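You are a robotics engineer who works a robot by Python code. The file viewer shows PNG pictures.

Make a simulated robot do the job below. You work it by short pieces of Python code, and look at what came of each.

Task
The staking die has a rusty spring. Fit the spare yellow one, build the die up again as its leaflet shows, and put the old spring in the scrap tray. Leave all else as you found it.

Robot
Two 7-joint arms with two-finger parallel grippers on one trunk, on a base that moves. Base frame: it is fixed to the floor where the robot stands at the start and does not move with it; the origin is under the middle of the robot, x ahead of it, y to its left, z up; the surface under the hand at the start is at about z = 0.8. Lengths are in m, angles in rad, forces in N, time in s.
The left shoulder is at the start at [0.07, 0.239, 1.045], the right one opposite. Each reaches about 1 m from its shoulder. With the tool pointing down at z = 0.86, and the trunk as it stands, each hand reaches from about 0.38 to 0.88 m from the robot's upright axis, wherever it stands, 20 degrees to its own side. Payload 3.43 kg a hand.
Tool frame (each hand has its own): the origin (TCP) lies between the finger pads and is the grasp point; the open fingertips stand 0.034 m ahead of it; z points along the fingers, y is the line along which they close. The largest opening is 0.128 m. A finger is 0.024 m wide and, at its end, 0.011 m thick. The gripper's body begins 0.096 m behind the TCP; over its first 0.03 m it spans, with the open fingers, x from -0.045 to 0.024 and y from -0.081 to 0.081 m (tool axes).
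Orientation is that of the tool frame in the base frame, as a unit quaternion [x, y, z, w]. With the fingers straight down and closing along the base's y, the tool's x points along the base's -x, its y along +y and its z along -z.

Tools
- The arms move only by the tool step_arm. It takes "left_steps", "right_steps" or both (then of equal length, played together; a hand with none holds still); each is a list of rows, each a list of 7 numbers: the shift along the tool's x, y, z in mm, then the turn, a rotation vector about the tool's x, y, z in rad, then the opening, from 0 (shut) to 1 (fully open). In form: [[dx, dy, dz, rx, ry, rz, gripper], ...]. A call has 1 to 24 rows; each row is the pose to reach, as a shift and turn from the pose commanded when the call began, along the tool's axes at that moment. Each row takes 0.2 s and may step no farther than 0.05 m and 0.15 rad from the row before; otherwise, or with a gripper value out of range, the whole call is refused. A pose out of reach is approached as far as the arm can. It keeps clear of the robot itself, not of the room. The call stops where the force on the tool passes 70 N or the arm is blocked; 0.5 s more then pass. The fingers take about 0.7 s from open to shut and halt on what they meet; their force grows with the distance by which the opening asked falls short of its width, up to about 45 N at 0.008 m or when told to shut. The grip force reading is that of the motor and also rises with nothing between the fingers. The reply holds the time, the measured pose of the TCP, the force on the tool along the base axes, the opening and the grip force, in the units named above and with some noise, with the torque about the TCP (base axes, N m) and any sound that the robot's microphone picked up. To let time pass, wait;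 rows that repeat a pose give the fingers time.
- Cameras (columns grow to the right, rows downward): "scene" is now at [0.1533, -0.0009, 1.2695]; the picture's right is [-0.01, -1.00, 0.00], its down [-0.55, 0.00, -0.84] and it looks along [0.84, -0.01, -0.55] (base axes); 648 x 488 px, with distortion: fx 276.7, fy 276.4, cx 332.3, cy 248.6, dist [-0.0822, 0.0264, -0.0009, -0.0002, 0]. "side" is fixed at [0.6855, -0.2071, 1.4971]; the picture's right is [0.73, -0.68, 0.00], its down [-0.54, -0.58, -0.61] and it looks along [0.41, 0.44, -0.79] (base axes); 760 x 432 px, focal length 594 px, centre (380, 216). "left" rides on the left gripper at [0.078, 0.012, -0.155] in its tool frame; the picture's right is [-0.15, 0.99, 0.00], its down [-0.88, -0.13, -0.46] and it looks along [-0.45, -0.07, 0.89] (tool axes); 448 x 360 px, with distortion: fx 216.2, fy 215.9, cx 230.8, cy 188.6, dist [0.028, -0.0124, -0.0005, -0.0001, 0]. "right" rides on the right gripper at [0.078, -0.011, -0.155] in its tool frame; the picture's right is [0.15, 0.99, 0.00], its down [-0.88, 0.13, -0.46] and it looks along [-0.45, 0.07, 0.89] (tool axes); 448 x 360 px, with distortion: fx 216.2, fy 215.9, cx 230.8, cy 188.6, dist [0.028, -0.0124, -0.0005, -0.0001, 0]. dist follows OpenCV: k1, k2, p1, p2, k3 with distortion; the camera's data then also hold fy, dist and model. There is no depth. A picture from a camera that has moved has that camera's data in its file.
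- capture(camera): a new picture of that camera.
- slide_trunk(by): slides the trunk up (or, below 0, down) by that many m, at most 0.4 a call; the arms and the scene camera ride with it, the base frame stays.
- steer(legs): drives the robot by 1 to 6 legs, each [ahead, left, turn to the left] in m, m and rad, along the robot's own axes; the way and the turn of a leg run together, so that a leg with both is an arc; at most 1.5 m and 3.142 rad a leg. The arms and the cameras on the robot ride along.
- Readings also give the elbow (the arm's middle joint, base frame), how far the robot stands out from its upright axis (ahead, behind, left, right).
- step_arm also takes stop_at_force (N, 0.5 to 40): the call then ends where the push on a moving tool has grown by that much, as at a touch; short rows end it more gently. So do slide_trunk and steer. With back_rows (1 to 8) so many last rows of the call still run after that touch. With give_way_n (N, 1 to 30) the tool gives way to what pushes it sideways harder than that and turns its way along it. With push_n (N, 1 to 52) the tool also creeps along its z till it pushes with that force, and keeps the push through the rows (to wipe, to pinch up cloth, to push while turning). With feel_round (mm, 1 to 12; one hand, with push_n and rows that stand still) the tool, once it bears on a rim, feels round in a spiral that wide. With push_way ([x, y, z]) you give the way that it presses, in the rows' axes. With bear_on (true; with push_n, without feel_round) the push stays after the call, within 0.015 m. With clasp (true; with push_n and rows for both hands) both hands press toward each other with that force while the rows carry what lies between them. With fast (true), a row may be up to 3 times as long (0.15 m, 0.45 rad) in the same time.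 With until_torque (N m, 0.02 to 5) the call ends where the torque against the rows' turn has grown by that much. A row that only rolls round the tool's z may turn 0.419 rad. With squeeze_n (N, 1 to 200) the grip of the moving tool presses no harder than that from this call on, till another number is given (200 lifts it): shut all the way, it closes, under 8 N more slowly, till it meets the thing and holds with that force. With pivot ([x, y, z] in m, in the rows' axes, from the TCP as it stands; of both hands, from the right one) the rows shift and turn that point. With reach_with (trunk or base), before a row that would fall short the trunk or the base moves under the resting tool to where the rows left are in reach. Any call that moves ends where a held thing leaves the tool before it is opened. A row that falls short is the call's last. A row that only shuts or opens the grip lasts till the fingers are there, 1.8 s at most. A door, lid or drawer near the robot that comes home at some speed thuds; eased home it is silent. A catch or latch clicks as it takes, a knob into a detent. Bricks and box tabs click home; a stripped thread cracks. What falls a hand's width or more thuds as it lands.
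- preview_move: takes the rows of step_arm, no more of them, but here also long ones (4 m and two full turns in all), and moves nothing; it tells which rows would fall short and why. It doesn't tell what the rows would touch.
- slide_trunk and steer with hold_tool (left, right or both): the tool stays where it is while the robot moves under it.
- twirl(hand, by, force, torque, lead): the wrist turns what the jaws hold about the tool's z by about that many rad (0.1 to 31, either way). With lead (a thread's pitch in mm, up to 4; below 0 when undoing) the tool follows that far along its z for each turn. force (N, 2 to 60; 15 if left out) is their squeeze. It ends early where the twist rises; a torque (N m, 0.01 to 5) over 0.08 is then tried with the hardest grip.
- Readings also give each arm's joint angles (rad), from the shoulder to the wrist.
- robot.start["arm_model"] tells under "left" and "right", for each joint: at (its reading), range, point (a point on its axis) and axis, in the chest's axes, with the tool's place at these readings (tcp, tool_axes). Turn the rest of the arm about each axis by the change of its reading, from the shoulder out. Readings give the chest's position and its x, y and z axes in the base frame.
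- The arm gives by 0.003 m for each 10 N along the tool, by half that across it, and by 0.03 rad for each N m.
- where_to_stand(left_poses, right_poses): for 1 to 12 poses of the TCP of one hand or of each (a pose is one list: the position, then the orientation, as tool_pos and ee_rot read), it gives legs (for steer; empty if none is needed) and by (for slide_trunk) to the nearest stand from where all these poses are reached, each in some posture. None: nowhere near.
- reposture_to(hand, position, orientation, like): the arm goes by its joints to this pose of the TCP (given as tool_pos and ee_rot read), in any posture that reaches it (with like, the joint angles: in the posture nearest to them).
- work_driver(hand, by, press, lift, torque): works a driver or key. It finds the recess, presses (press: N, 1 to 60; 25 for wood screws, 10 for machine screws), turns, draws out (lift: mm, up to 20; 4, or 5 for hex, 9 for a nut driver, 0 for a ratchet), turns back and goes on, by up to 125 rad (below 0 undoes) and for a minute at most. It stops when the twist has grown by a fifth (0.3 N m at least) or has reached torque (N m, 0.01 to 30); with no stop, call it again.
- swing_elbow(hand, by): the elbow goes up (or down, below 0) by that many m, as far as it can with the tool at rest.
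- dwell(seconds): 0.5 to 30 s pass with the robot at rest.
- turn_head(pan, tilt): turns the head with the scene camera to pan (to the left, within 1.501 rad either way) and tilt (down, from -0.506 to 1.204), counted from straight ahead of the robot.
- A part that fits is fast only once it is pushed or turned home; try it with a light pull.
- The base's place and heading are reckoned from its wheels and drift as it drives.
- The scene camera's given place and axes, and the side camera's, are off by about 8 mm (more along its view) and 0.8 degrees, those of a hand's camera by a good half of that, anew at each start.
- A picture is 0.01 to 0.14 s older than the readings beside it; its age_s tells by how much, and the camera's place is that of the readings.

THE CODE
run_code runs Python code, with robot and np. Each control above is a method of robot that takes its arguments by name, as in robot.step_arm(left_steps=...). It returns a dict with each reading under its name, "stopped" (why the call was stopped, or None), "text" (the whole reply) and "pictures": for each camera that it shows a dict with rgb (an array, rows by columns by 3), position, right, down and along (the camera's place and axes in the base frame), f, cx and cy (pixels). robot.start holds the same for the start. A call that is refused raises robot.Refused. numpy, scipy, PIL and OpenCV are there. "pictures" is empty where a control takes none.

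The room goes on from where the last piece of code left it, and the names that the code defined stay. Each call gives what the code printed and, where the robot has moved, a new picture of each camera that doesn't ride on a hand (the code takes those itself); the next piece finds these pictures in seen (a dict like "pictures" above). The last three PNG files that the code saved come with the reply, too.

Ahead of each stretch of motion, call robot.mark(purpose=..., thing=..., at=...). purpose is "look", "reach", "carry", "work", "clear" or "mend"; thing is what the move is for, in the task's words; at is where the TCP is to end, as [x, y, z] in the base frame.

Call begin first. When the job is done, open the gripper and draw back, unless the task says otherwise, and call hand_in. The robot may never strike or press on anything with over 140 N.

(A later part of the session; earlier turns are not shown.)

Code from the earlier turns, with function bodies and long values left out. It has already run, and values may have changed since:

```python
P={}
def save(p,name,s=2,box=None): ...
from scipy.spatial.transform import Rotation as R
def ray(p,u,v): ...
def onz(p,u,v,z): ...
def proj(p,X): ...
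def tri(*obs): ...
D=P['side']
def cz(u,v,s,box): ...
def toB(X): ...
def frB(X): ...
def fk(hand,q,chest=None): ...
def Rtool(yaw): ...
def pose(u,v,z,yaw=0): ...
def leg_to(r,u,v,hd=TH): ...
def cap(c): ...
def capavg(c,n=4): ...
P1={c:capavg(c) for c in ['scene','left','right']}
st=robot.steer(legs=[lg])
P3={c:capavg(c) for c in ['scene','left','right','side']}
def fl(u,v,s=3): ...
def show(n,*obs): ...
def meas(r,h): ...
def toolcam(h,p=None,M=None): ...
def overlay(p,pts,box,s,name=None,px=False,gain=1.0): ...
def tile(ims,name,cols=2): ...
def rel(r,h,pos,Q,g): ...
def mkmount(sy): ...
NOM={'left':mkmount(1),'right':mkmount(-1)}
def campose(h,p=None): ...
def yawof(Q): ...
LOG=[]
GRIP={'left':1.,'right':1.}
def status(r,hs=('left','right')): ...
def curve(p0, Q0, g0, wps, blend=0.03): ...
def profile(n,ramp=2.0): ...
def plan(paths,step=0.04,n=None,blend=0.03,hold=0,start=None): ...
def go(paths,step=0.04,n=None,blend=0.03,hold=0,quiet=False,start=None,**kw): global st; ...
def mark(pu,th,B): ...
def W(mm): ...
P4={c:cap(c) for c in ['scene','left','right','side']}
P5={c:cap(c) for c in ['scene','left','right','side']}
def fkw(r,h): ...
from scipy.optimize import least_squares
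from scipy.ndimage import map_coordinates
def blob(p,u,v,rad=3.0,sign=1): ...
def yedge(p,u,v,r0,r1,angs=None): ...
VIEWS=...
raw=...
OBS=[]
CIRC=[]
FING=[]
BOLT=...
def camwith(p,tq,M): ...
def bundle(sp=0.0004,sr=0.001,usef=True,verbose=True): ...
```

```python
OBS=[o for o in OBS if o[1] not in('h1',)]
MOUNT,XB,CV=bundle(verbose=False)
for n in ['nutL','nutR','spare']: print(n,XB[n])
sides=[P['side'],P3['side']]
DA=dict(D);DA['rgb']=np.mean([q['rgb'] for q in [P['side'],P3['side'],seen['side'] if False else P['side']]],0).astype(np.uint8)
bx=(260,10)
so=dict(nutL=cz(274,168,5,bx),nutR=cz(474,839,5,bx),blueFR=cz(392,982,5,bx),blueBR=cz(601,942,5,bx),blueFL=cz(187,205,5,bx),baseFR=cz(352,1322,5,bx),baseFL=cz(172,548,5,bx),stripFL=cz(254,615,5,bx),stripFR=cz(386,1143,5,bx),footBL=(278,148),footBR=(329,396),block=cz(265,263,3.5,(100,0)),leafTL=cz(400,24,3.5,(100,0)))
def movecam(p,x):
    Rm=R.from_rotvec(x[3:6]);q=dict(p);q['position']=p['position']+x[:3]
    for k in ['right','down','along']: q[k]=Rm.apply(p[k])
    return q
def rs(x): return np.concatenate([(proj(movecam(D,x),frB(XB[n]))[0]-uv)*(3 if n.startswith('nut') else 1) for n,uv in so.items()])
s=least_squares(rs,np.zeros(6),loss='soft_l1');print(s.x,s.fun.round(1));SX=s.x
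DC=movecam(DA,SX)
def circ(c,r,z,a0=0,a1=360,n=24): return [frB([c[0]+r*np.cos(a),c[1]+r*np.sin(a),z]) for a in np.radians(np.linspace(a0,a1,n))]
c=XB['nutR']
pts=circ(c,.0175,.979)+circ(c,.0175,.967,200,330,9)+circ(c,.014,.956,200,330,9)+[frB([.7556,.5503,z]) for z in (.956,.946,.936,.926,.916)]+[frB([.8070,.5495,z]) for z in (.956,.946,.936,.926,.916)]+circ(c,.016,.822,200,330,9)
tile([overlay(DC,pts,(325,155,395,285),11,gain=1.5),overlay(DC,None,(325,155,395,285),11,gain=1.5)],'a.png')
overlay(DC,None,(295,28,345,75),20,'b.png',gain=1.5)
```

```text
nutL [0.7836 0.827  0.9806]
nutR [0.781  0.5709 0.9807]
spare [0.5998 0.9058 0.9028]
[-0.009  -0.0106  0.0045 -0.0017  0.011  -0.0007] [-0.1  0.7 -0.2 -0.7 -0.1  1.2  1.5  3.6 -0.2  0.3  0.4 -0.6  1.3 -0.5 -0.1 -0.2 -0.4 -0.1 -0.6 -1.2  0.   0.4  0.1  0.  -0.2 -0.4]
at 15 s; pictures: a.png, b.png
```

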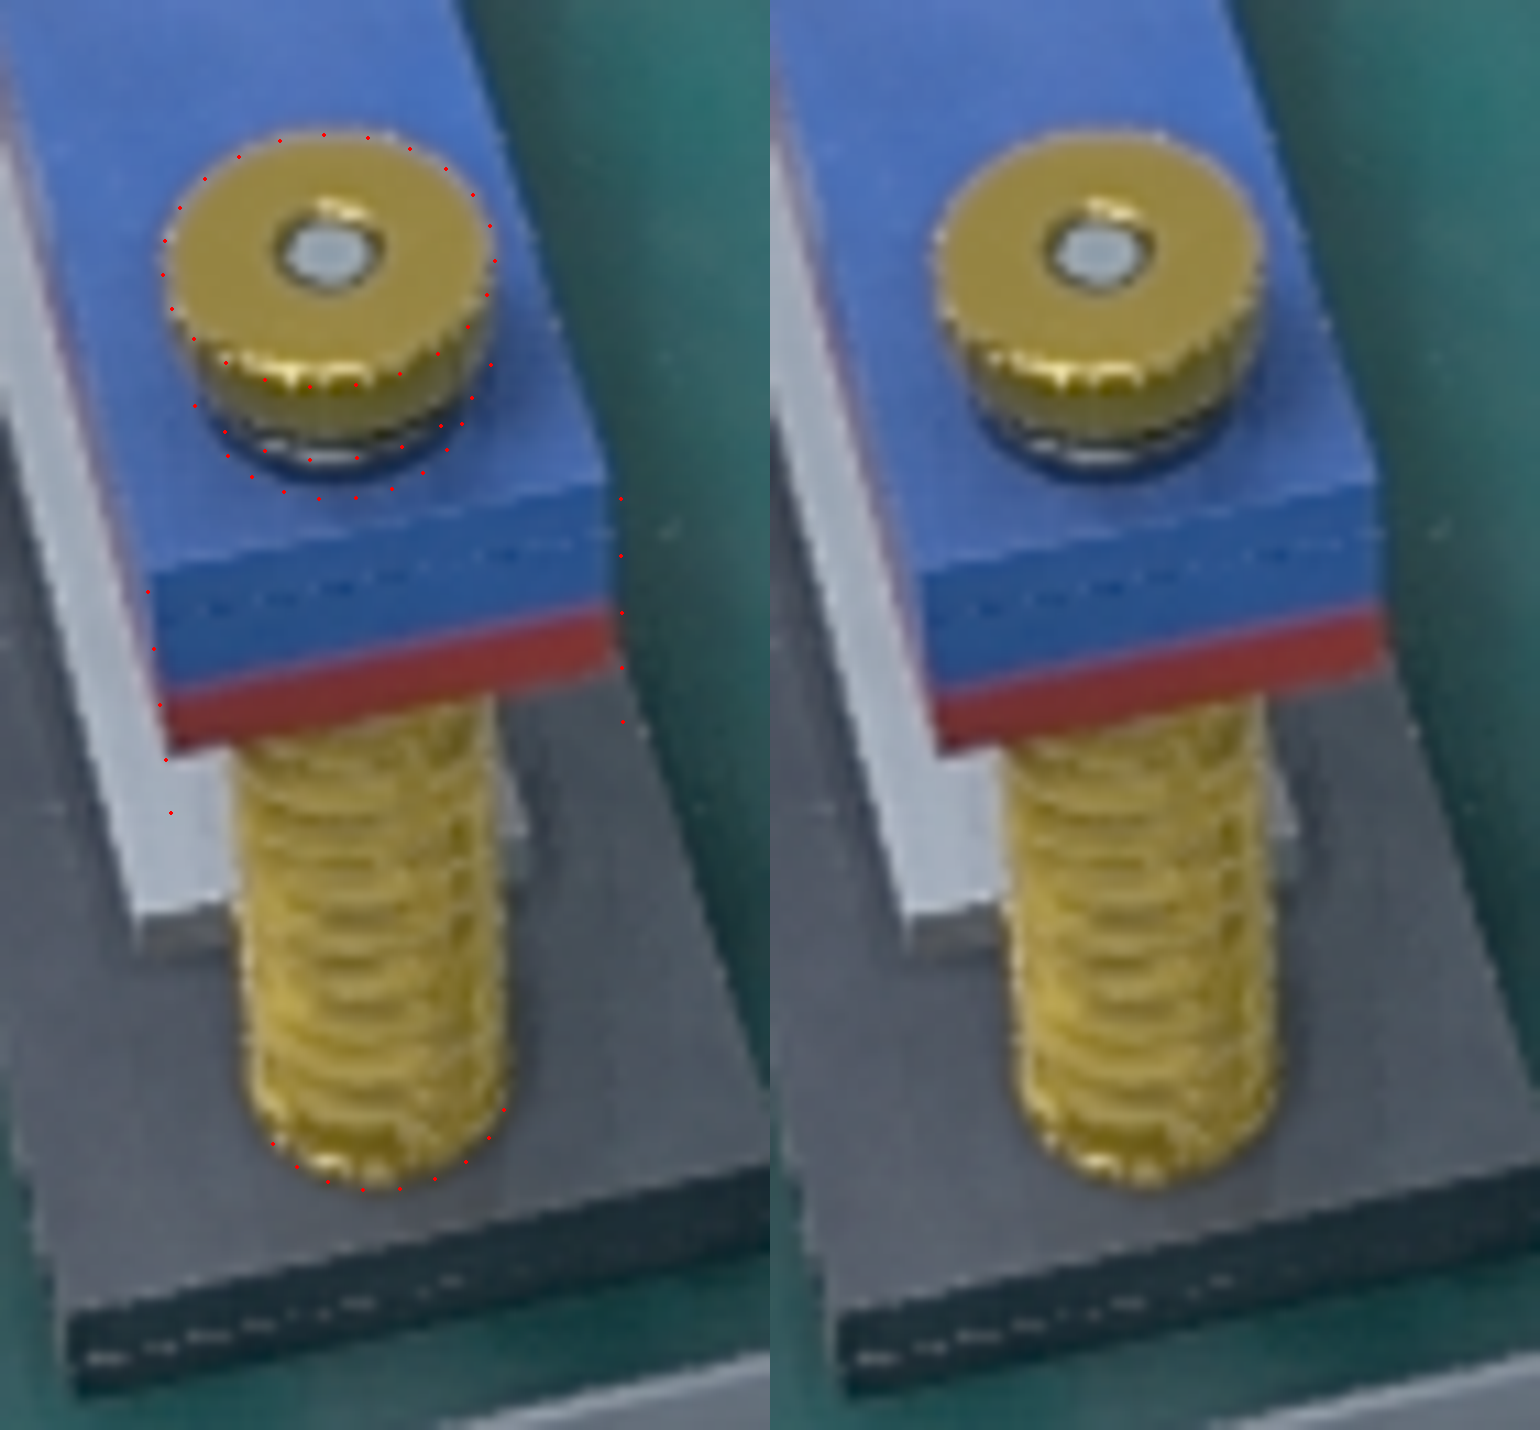

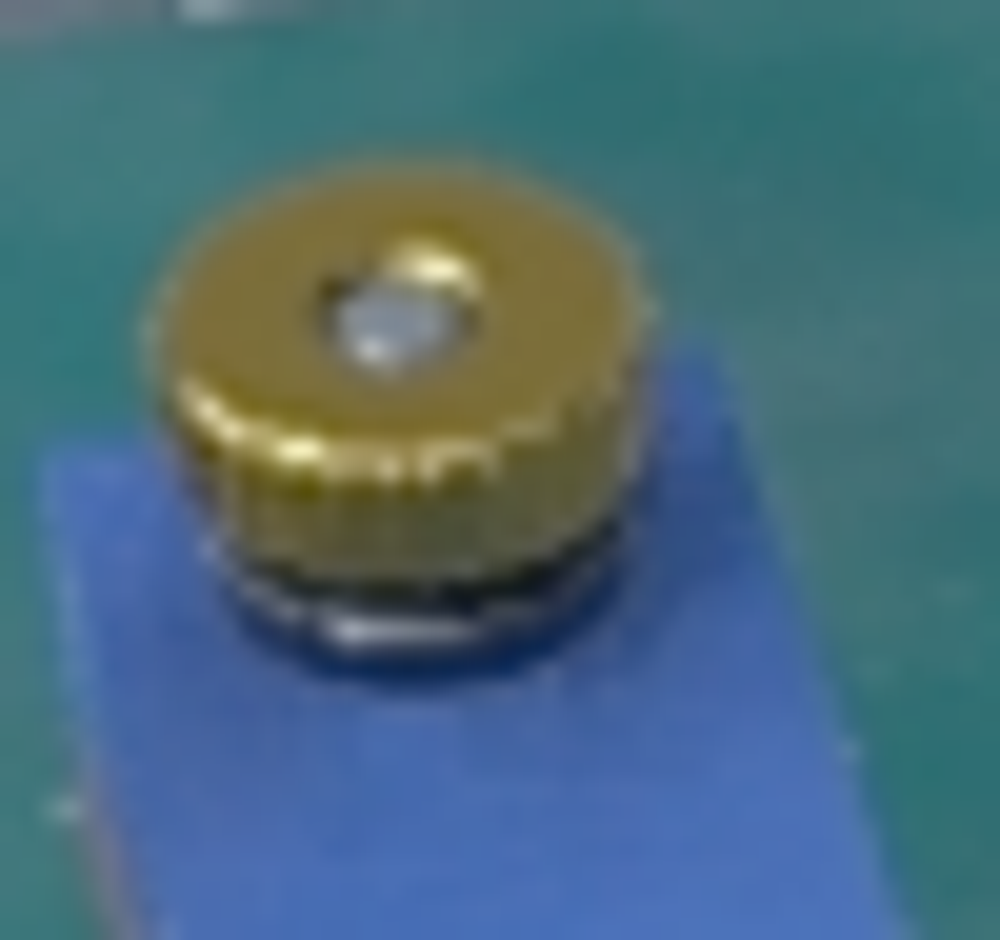

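```python
def cc(h,p=None):
    p=p or cap(h);return camwith(p,campose(h,p),MOUNT[h])
NL=np.array([.7836,.8270]);NR=np.array([.7810,.5707])
go({'left':[([*NL,1.02],-1.57,W(50)),([*NL,1.0005],-1.57,W(46))],'right':[([*NR,1.02],-1.57,W(50)),([*NR,1.0005],-1.57,W(46))]},step=.015,blend=.01)
P6={h:cc(h) for h in ['left','right']}
def axisov(h,p,c,zs,r):
    t,Q=campose(h,p) if False else campose(h)
    pts=sum([circ(c,r,z) for z in zs],[])+[frB([*c,zs[0]])]
    return overlay(p,pts,(180,130,290,215),7,gain=1.4)
tile([axisov('left',P6['left'],NL,[.980],.0175),axisov('right',P6['right'],NR,[.980],.0175)],'a.png')
```

```text
t 17.1 stopped None
left B [0.7854 0.8262 0.9999] read [0.7864 0.8267 0.999 ] yaw -1.5694 tilt [ 0.     -0.0023] F [ 0.  -0.2 -0.3] M [ 0.04 -0.    0.02] open 0.0458 gf 0.0
    q [1.435, 0.518, -1.571, 1.553, 1.447, -1.501, -0.532] elbow [0.5808 1.0986 1.2651]
right B [0.7816 0.5703 0.9998] read [0.7807 0.5712 1.0014] yaw -1.5719 tilt [-0.0023  0.0021] F [ 0.3 -0.8 -0.8] M [-0.01 -0.02  0.  ] open 0.0458 gf 0.0
    q [1.492, 0.433, -1.66, 1.543, -1.646, 1.447, -0.449] elbow [0.599  0.2847 1.2851]
  >> ["left joints allow a turn about the tool's z of: [2.443, -3.491]", "right joints allow a turn about the tool's z of: [3.491, -2.443]"]
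at 17 s; pictures: scene, side, a.png
```

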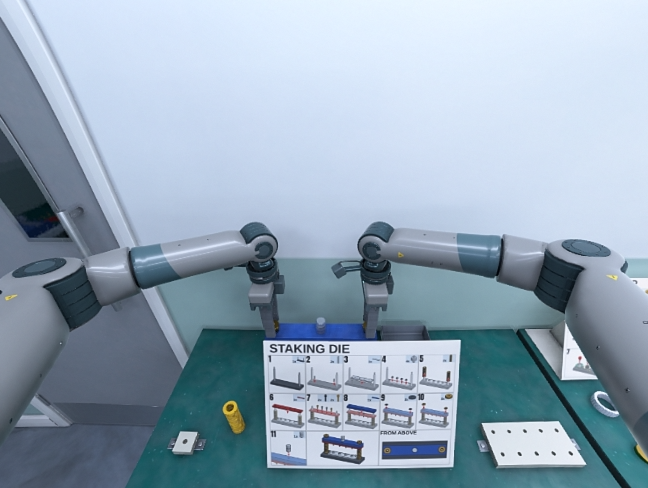

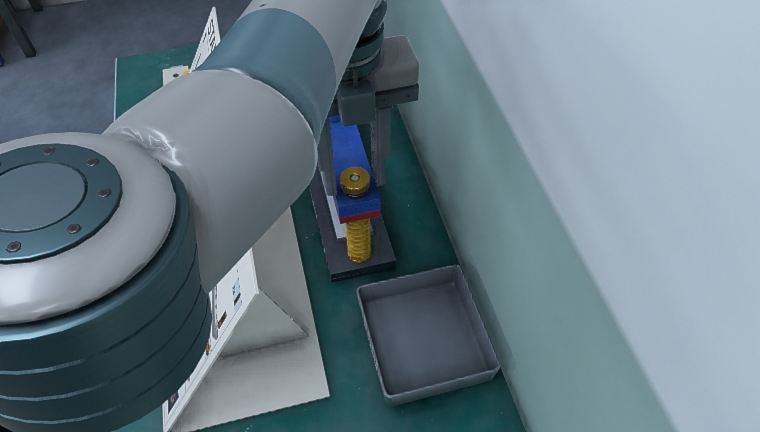

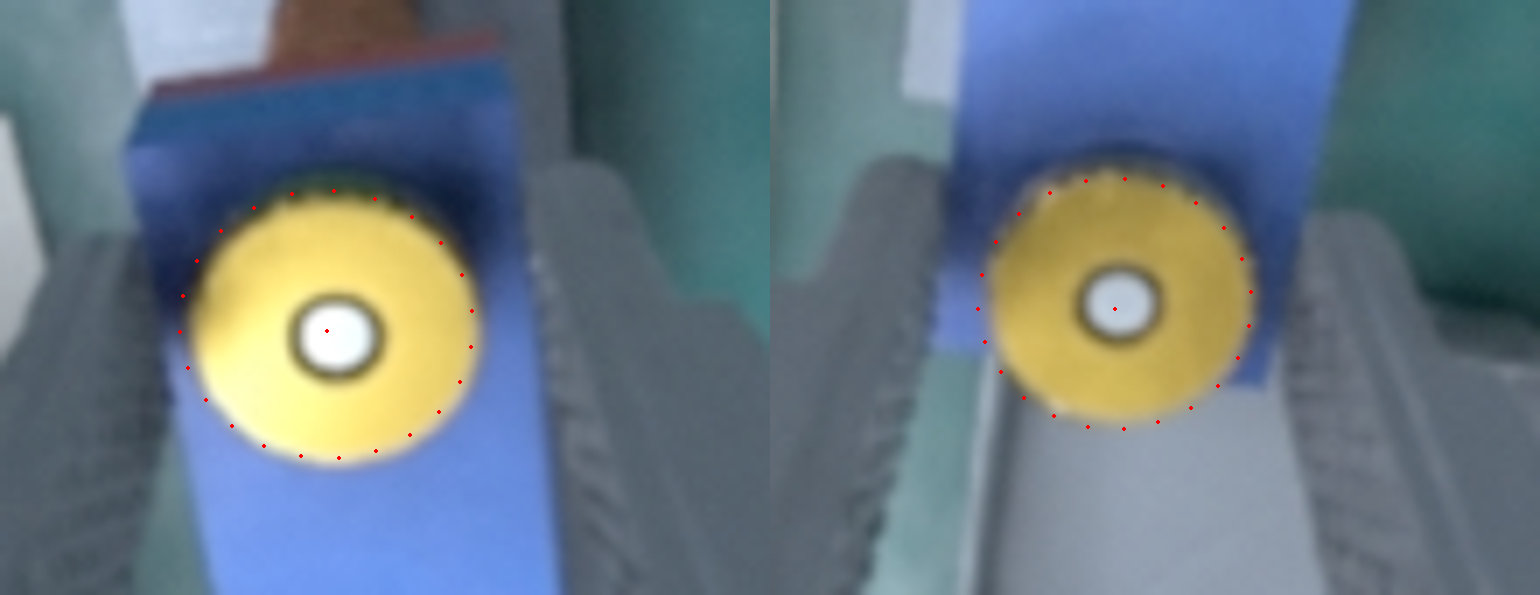

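```python
mark('work','left nut of the die (undo)',[*NL,1.003])
st=robot.twirl(hand='left',by=-12.57,force=20,torque=0.8,lead=-1.5);status(st)
P7={h:cc(h) for h in ['left','right']};s7=cap('side')
tile([axisov('left',P7['left'],NL,[.980],.0175),overlay(movecam(s7,SX),None,(285,15,355,85),8.5,gain=1.5)],'a.png')
```

```text
t 67.7 stopped None
left B [0.7856 0.8277 1.002 ] read [0.7854 0.8258 1.0023] yaw 1.5750 tilt [ 0.0035 -0.0111] F [-0.3  0.2  0. ] M [0.   0.   0.02] open 0.0514 gf 0.1
    q [1.026, 0.377, -0.878, 1.552, 1.002, -1.979, 2.447] elbow [0.5542 1.0484 1.1269]
right B [0.7816 0.5701 1.    ] read [0.7808 0.5711 1.0015] yaw -1.5720 tilt [-0.0026  0.002 ] F [ 0.9 -0.1  0.8] M [-0.01 -0.03 -0.03] open 0.0458 gf 0.1
    q [1.492, 0.433, -1.66, 1.543, -1.646, 1.447, -0.449] elbow [0.5985 0.2864 1.2831]
  >> ['fingers rolled: -12.566', 'strokes: 5']
at 68 s; pictures: scene, side, a.png
```

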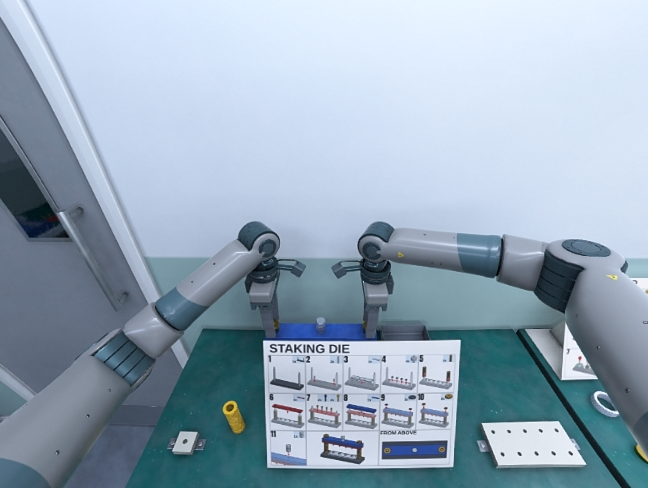

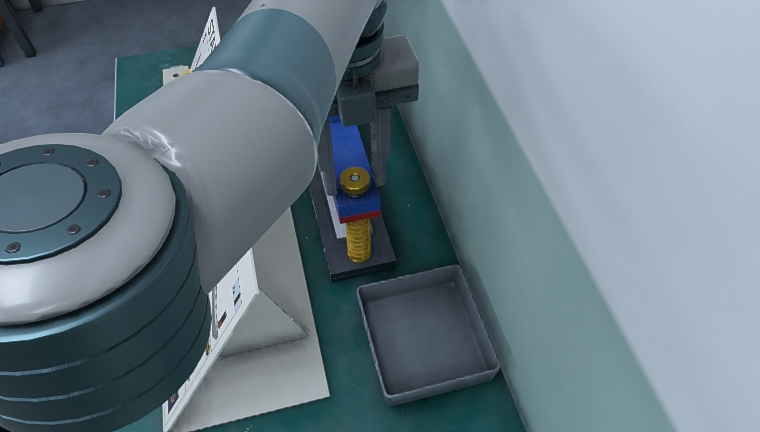

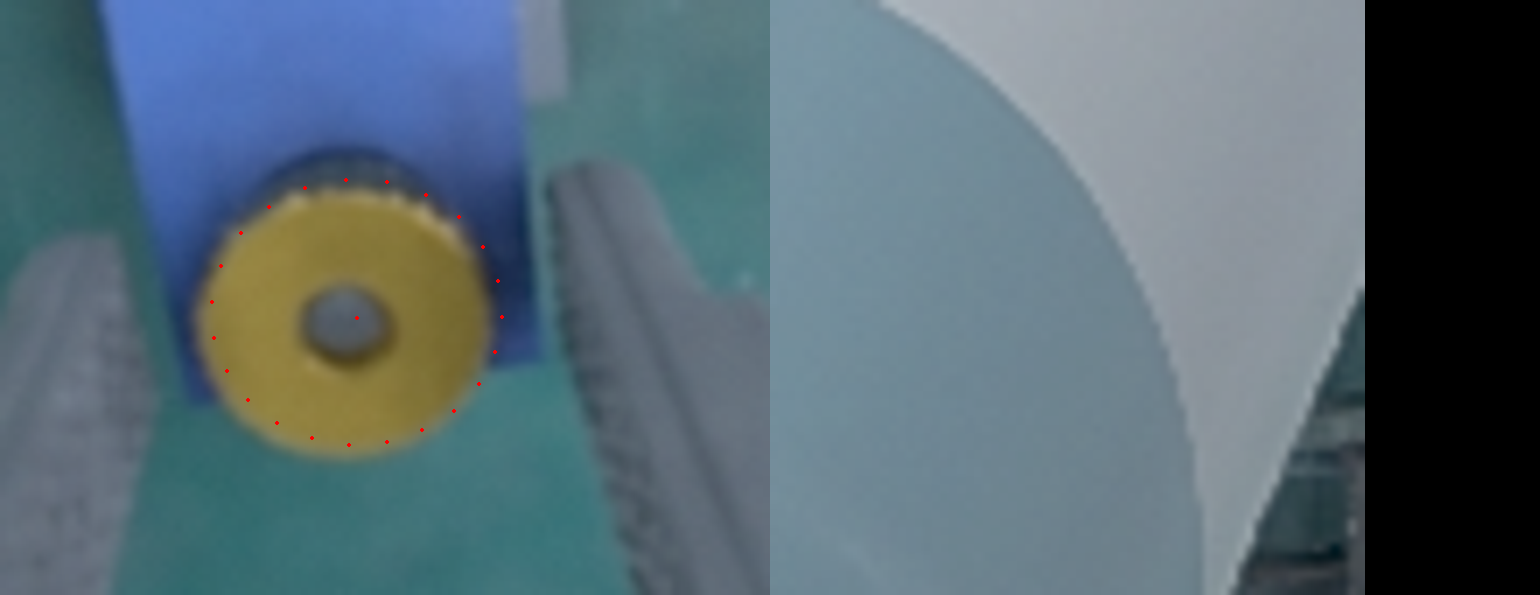

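```python
st=robot.twirl(hand='left',by=-31,force=15,lead=-1.5);status(st)
P8={h:cc(h) for h in ['left','right']}
z=toB(campose('left')[0])[2]-0.02
tile([axisov('left',P8['left'],NL,[z],.0175),overlay(P8['right'],None,(100,0,340,200),3,gain=1.3)],'a.png')
```

```text
t 139.2 stopped it has come off its thread and is still held
left B [0.7841 0.8266 1.0091] read [0.7852 0.8262 1.0078] yaw 1.7636 tilt [ 0.009 -0.007] F [ 0.3  0.6 -0.7] M [ 0.01 -0.03  0.05] open 0.0336 gf 11.7
    q [1.051, 0.387, -0.906, 1.552, 1.038, -1.969, 2.651] elbow [0.5573 1.0493 1.1349]
right B [0.7815 0.5702 1.    ] read [0.7807 0.5712 1.0016] yaw -1.5719 tilt [-0.0026  0.002 ] F [0.6 0.1 0.2] M [0.02 0.   0.  ] open 0.0458 gf 0.0
    q [1.491, 0.433, -1.66, 1.543, -1.648, 1.447, -0.449] elbow [0.5993 0.2857 1.2856]
  >> ['fingers rolled: -15.882', 'strokes: 6', 'stopped: it has come off its thread and is still held']
at 139 s; pictures: scene, side, a.png
```

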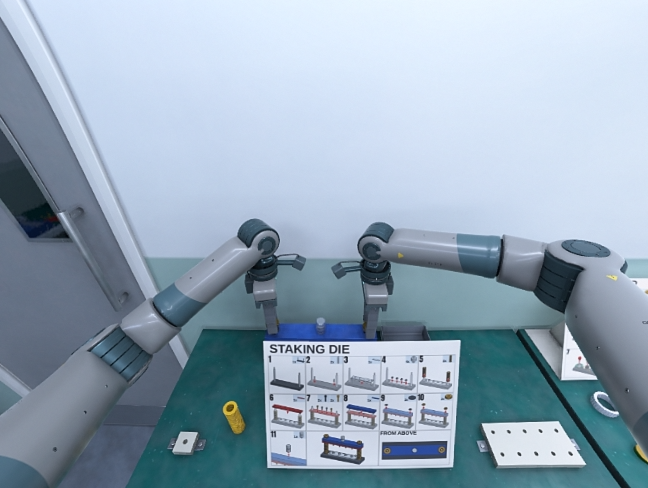

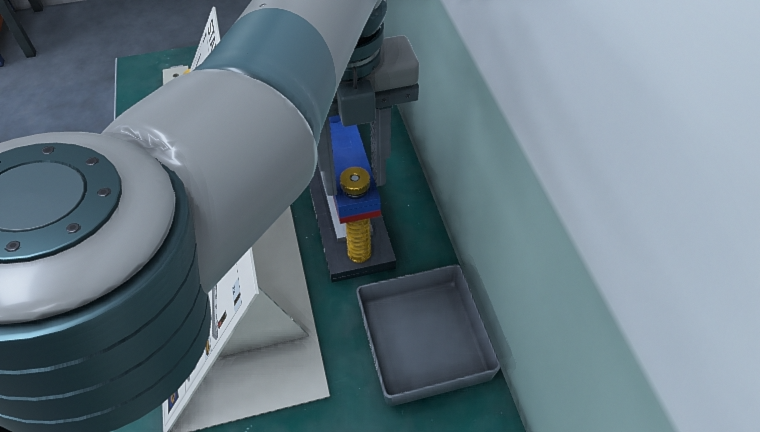

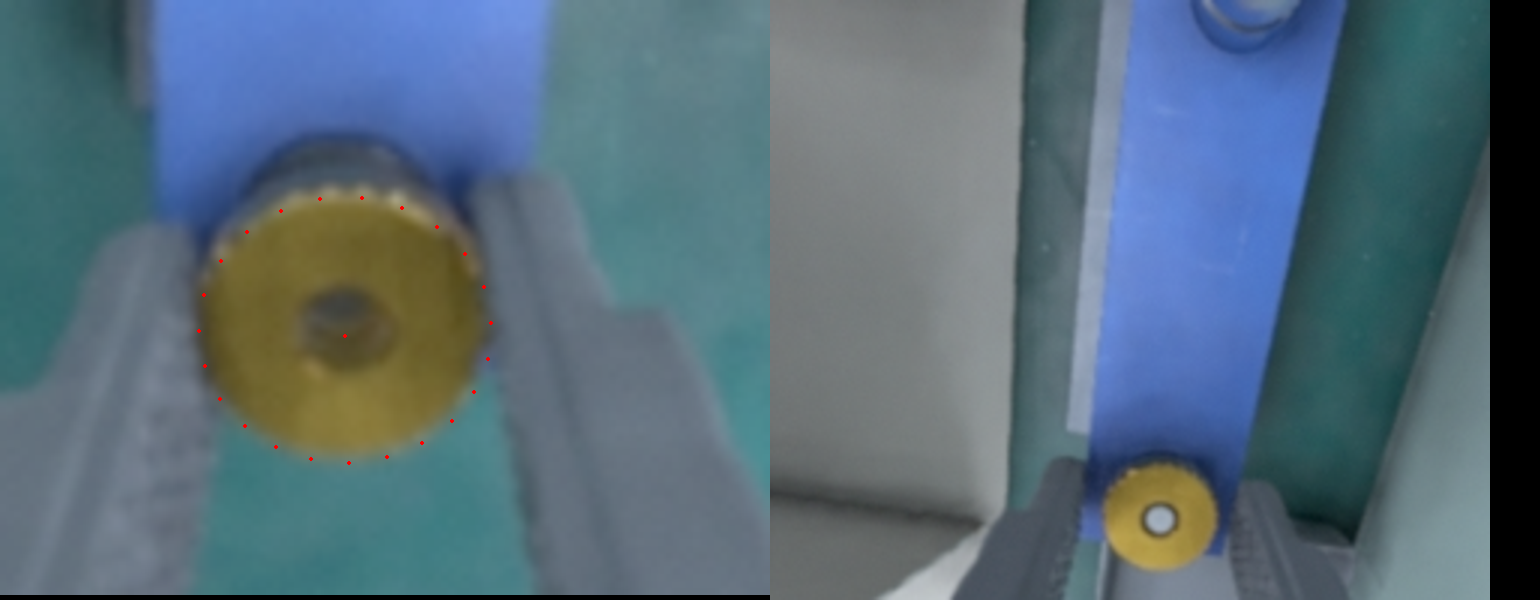

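```python
mark('work','right nut of the die (undo)',[*NR,1.009])
st=robot.twirl(hand='right',by=-31,force=18,torque=0.8,lead=-1.5);status(st)
P9={h:cc(h) for h in ['left','right']}
z=toB(campose('right')[0])[2]-0.02
tile([axisov('left',P9['left'],NL,[.989],.0175),axisov('right',P9['right'],NR,[z],.0175)],'a.png')
```

```text
t 200.8 stopped None
left B [0.7843 0.8269 1.0086] read [0.7853 0.8265 1.0073] yaw 1.7636 tilt [ 0.0107 -0.007 ] F [-0.5 -0.5 -1. ] M [0. 0. 0.] open 0.033 gf 43.1
    q [1.051, 0.387, -0.904, 1.55, 1.038, -1.969, 2.651] elbow [0.5568 1.0535 1.1347]
right B [0.7817 0.5708 1.0042] read [0.7819 0.5696 1.0049] yaw 0.5253 tilt [ 0.0091 -0.0045] F [-0.1 -0.5 -0.2] M [ 0.02  0.01 -0.01] open 0.0513 gf 0.1
    q [1.445, 0.438, -1.578, 1.534, -1.677, 1.503, -2.562] elbow [0.597  0.2836 1.2669]
  >> ['fingers rolled: -14.661', 'strokes: 6']
at 201 s; pictures: scene, side, a.png
```

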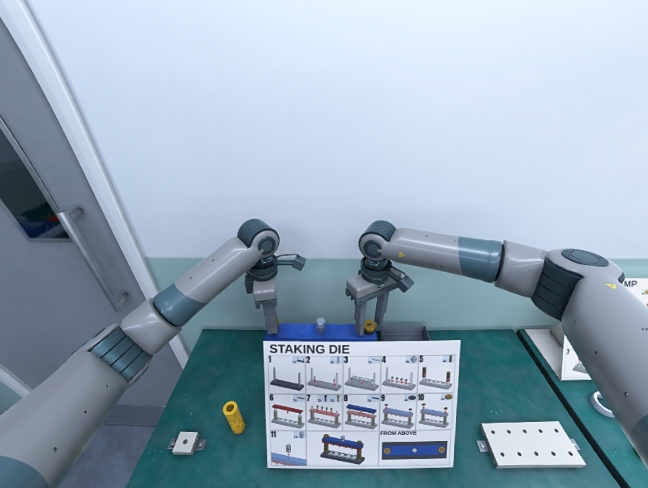

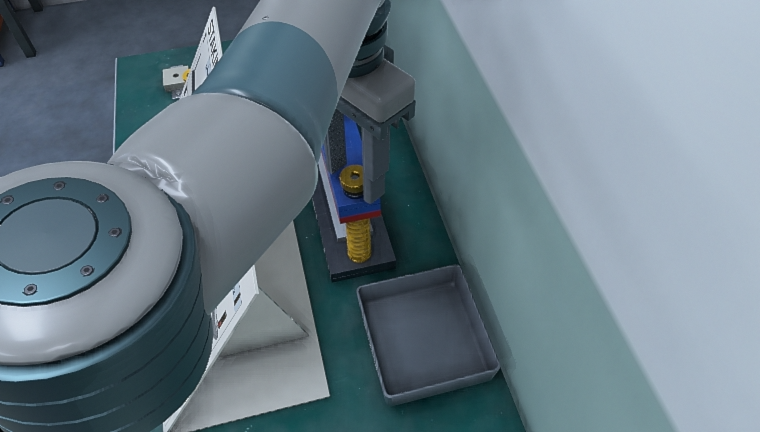

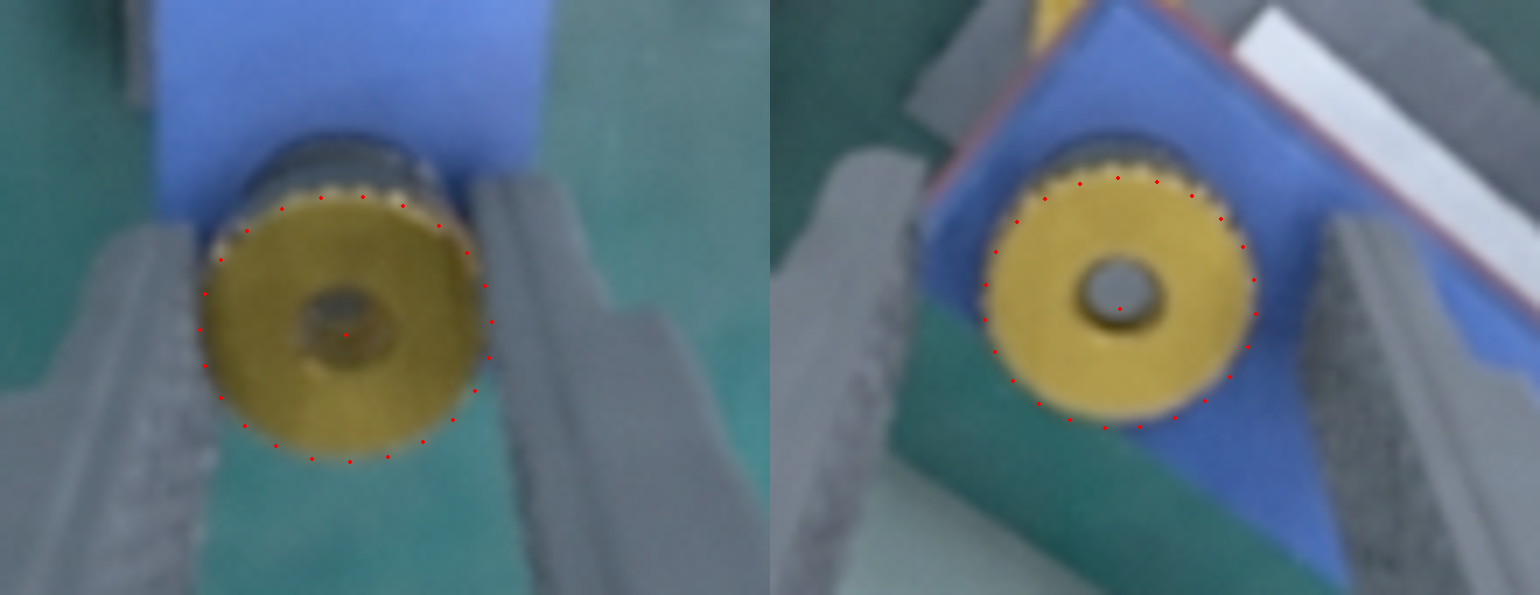

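```python
st=robot.twirl(hand='right',by=-20,force=15,lead=-1.5);status(st)
P9={h:cc(h) for h in ['left','right']}
z=toB(campose('right')[0])[2]-0.02
tile([axisov('left',P9['left'],NL,[.989],.0175),axisov('right',P9['right'],NR,[z],.0175)],'a.png')
```

```text
t 272.1 stopped it has come off its thread and is still held
left B [0.7846 0.8284 1.0068] read [0.7844 0.8267 1.0066] yaw 1.7617 tilt [ 0.0108 -0.0088] F [ 0.4 -0.1 -1.3] M [ 0.04 -0.03 -0.02] open 0.0329 gf 42.7
    q [1.051, 0.387, -0.906, 1.548, 1.038, -1.967, 2.649] elbow [0.5609 1.0526 1.1343]
right B [0.7821 0.5717 1.0109] read [0.7816 0.5717 1.0119] yaw 0.5204 tilt [0.0055 0.0008] F [ 0.9 -0.6 -0.8] M [ 0.   -0.04 -0.01] open 0.0332 gf 12.2
    q [1.433, 0.436, -1.539, 1.539, -1.695, 1.539, -2.555] elbow [0.5964 0.2835 1.2696]
  >> ['fingers rolled: -15.708', 'strokes: 6', 'stopped: it has come off its thread and is still held']
at 272 s; pictures: scene, side, a.png
```

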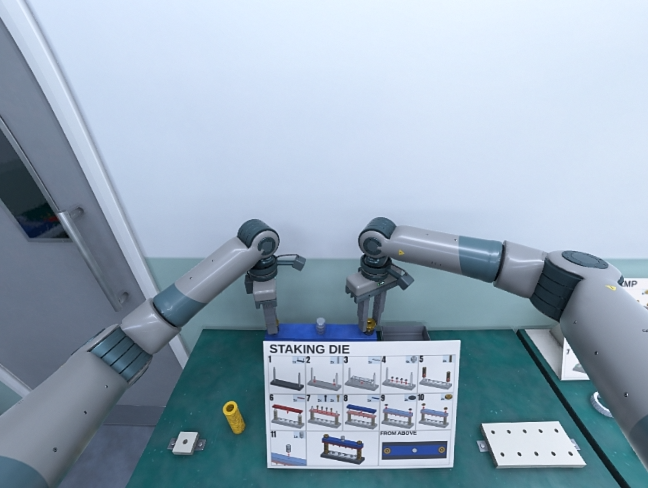

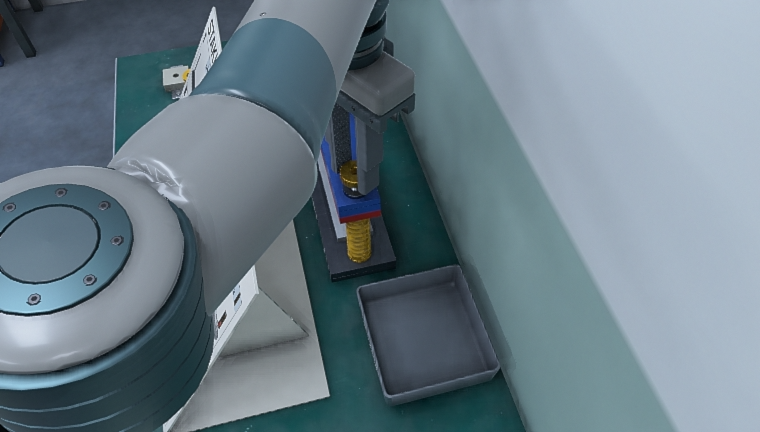

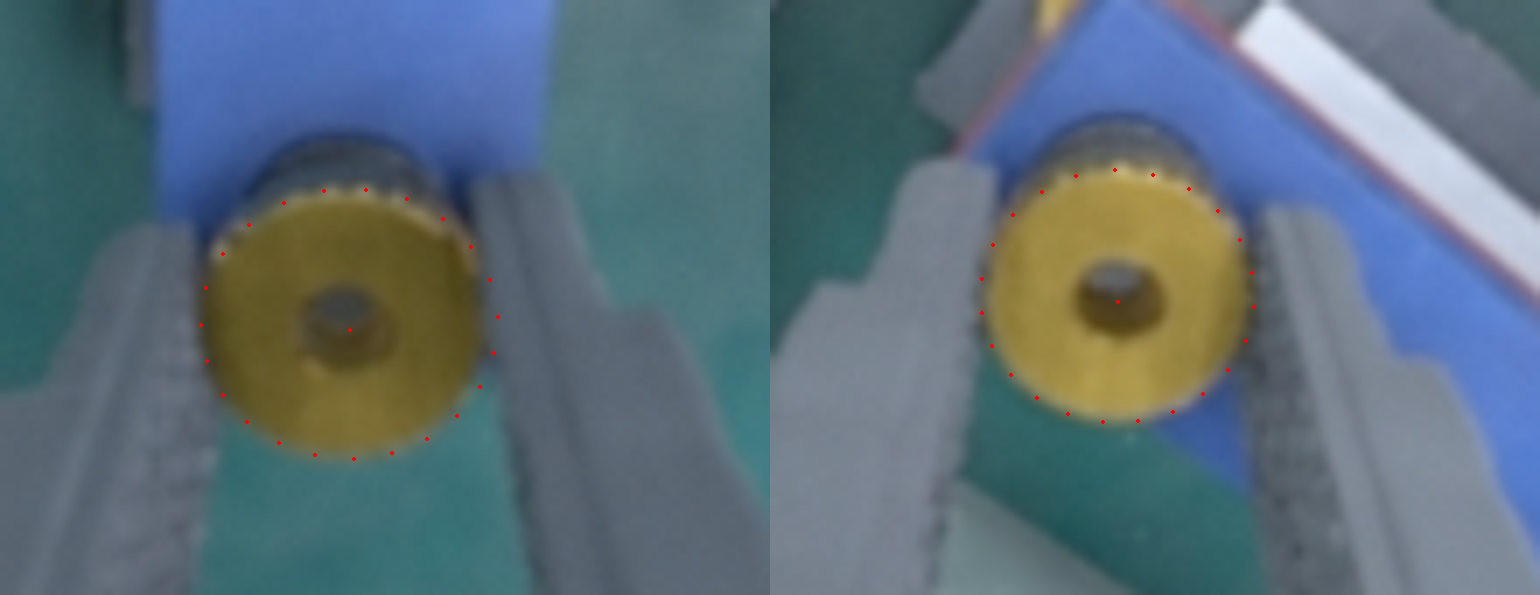

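```python
GRIP.update(left=0.,right=0.)
PNL=np.array([.80,.99]);PNR=np.array([.80,.26])
tl=toB(campose('left')[0]);tr=toB(campose('right')[0])
mark('carry','the two nuts (to the bench)',[*PNL,.836])
go({'left':[([tl[0],tl[1]-.001,1.04],None,0)],'right':[([tr[0],tr[1],1.042],None,0)]},step=.012,squeeze_n=25)
PA={h:cc(h) for h in ['left','right']}
tile([overlay(PA[h],None,(170,100,300,215),6,gain=1.4) for h in PA],'a.png')
pv=plan({'left':[([.79,.93,1.04],.9),([*PNL,.97],.3),([*PNL,.852],0)],'right':[([.79,.32,1.04],.1),([*PNR,.97],0),([*PNR,.852],0)]},step=.042)
print(len(pv['left_steps']),robot.preview_move(**pv)['text'])
```

```text
t 273.5 stopped None
left B [0.7844 0.8273 1.0412] read [0.7842 0.8259 1.0408] yaw 1.7623 tilt [ 0.0114 -0.0074] F [-0.1 -0.4 -0.7] M [0.01 0.   0.  ] open 0.0334 gf 27.5
    q [1.159, 0.428, -1.005, 1.562, 1.169, -1.936, 2.714] elbow [0.5731 1.067  1.1754]
right B [0.7827 0.5717 1.0453] read [0.7803 0.5713 1.0445] yaw 0.5200 tilt [0.0056 0.0004] F [0.2 0.3 0.1] M [ 0.01  0.   -0.03] open 0.0328 gf 25.9
    q [1.477, 0.44, -1.518, 1.553, -1.655, 1.581, -2.546] elbow [0.6002 0.2821 1.2841]
  >> ["left joints allow a turn about the tool's z of: [5.76, -0.349]", "right joints allow a turn about the tool's z of: [5.585, -0.349]"]
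17 every row is in reach
at 274 s; pictures: scene, side, a.png
```

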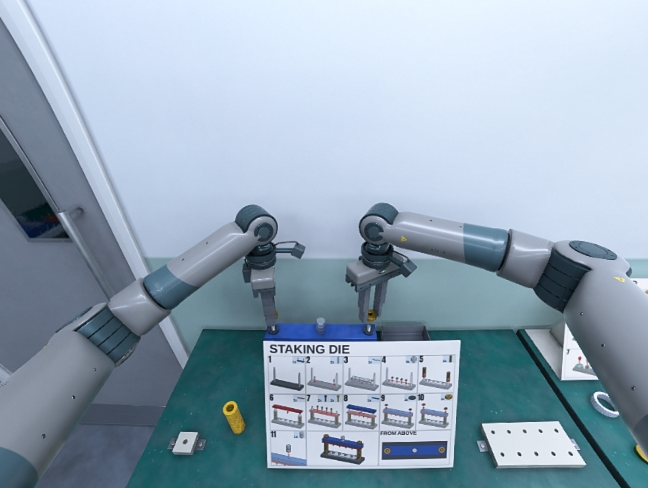

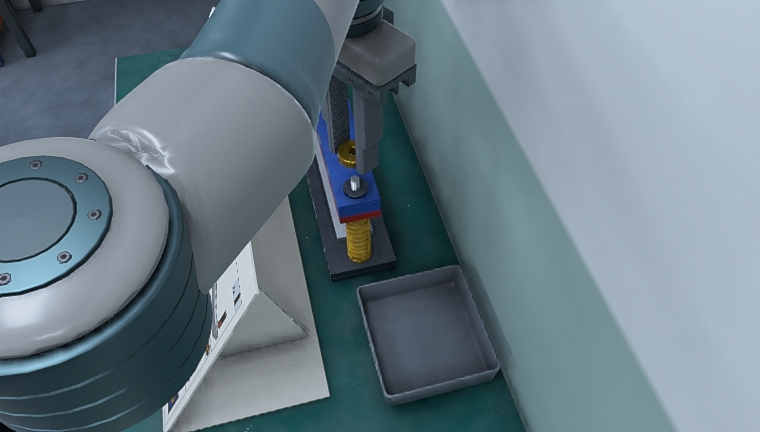

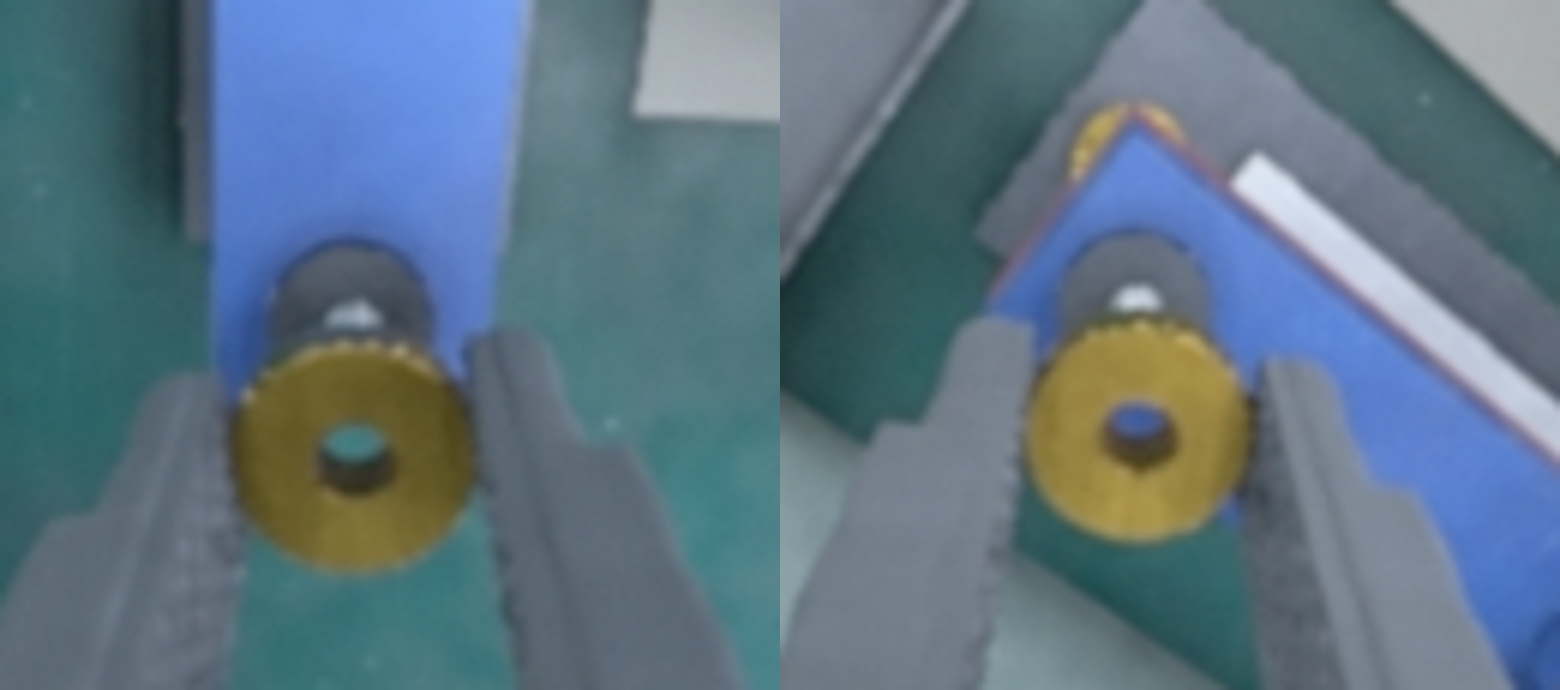

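```python
sA=movecam(cap('side'),SX)
c=XB['nutR']
pts=circ(c,.015,.964)+circ(c,.015,.959,200,330,9)+circ(c,.005,.979,n=10)
tile([overlay(sA,pts,(325,135,395,230),11,gain=1.5),overlay(sA,None,(325,135,395,230),11,gain=1.5)],'a.png')
go({'left':[([.79,.93,1.04],.9),([*PNL,.97],.3),([*PNL,.852],0)],'right':[([.79,.32,1.04],.1),([*PNR,.97],0),([*PNR,.852],0)]},step=.042)
PB={h:cc(h) for h in ['left','right']}
tile([overlay(PB[h],None,(0,0,448,360),2,gain=1.2) for h in PB],'b.png')
```

```text
t 277.8 stopped None
left B [0.8019 0.9893 0.8508] read [0.8019 0.9884 0.8518] yaw 0.0039 tilt [-0.0043 -0.0062] F [-0.2 -0.  -0.9] M [-0.    0.01 -0.01] open 0.0334 gf 28.0
    q [1.073, 0.675, -1.333, 1.323, 1.21, -1.391, 0.635] elbow [0.5097 1.1619 1.1575]
right B [0.7998 0.2604 0.8514] read [0.7997 0.2602 0.8513] yaw 0.0067 tilt [-0.002   0.0033] F [-0.6 -0.2 -0.5] M [-0.   -0.01 -0.03] open 0.0328 gf 26.9
    q [1.178, 0.81, -1.527, 1.243, -1.761, 1.251, -2.688] elbow [0.4949 0.1479 1.202 ]
  >> ["left joints allow a turn about the tool's z of: [3.665, -2.443]", "right joints allow a turn about the tool's z of: [5.76, -0.175]"]
at 278 s; pictures: scene, side, a.png, b.png
```

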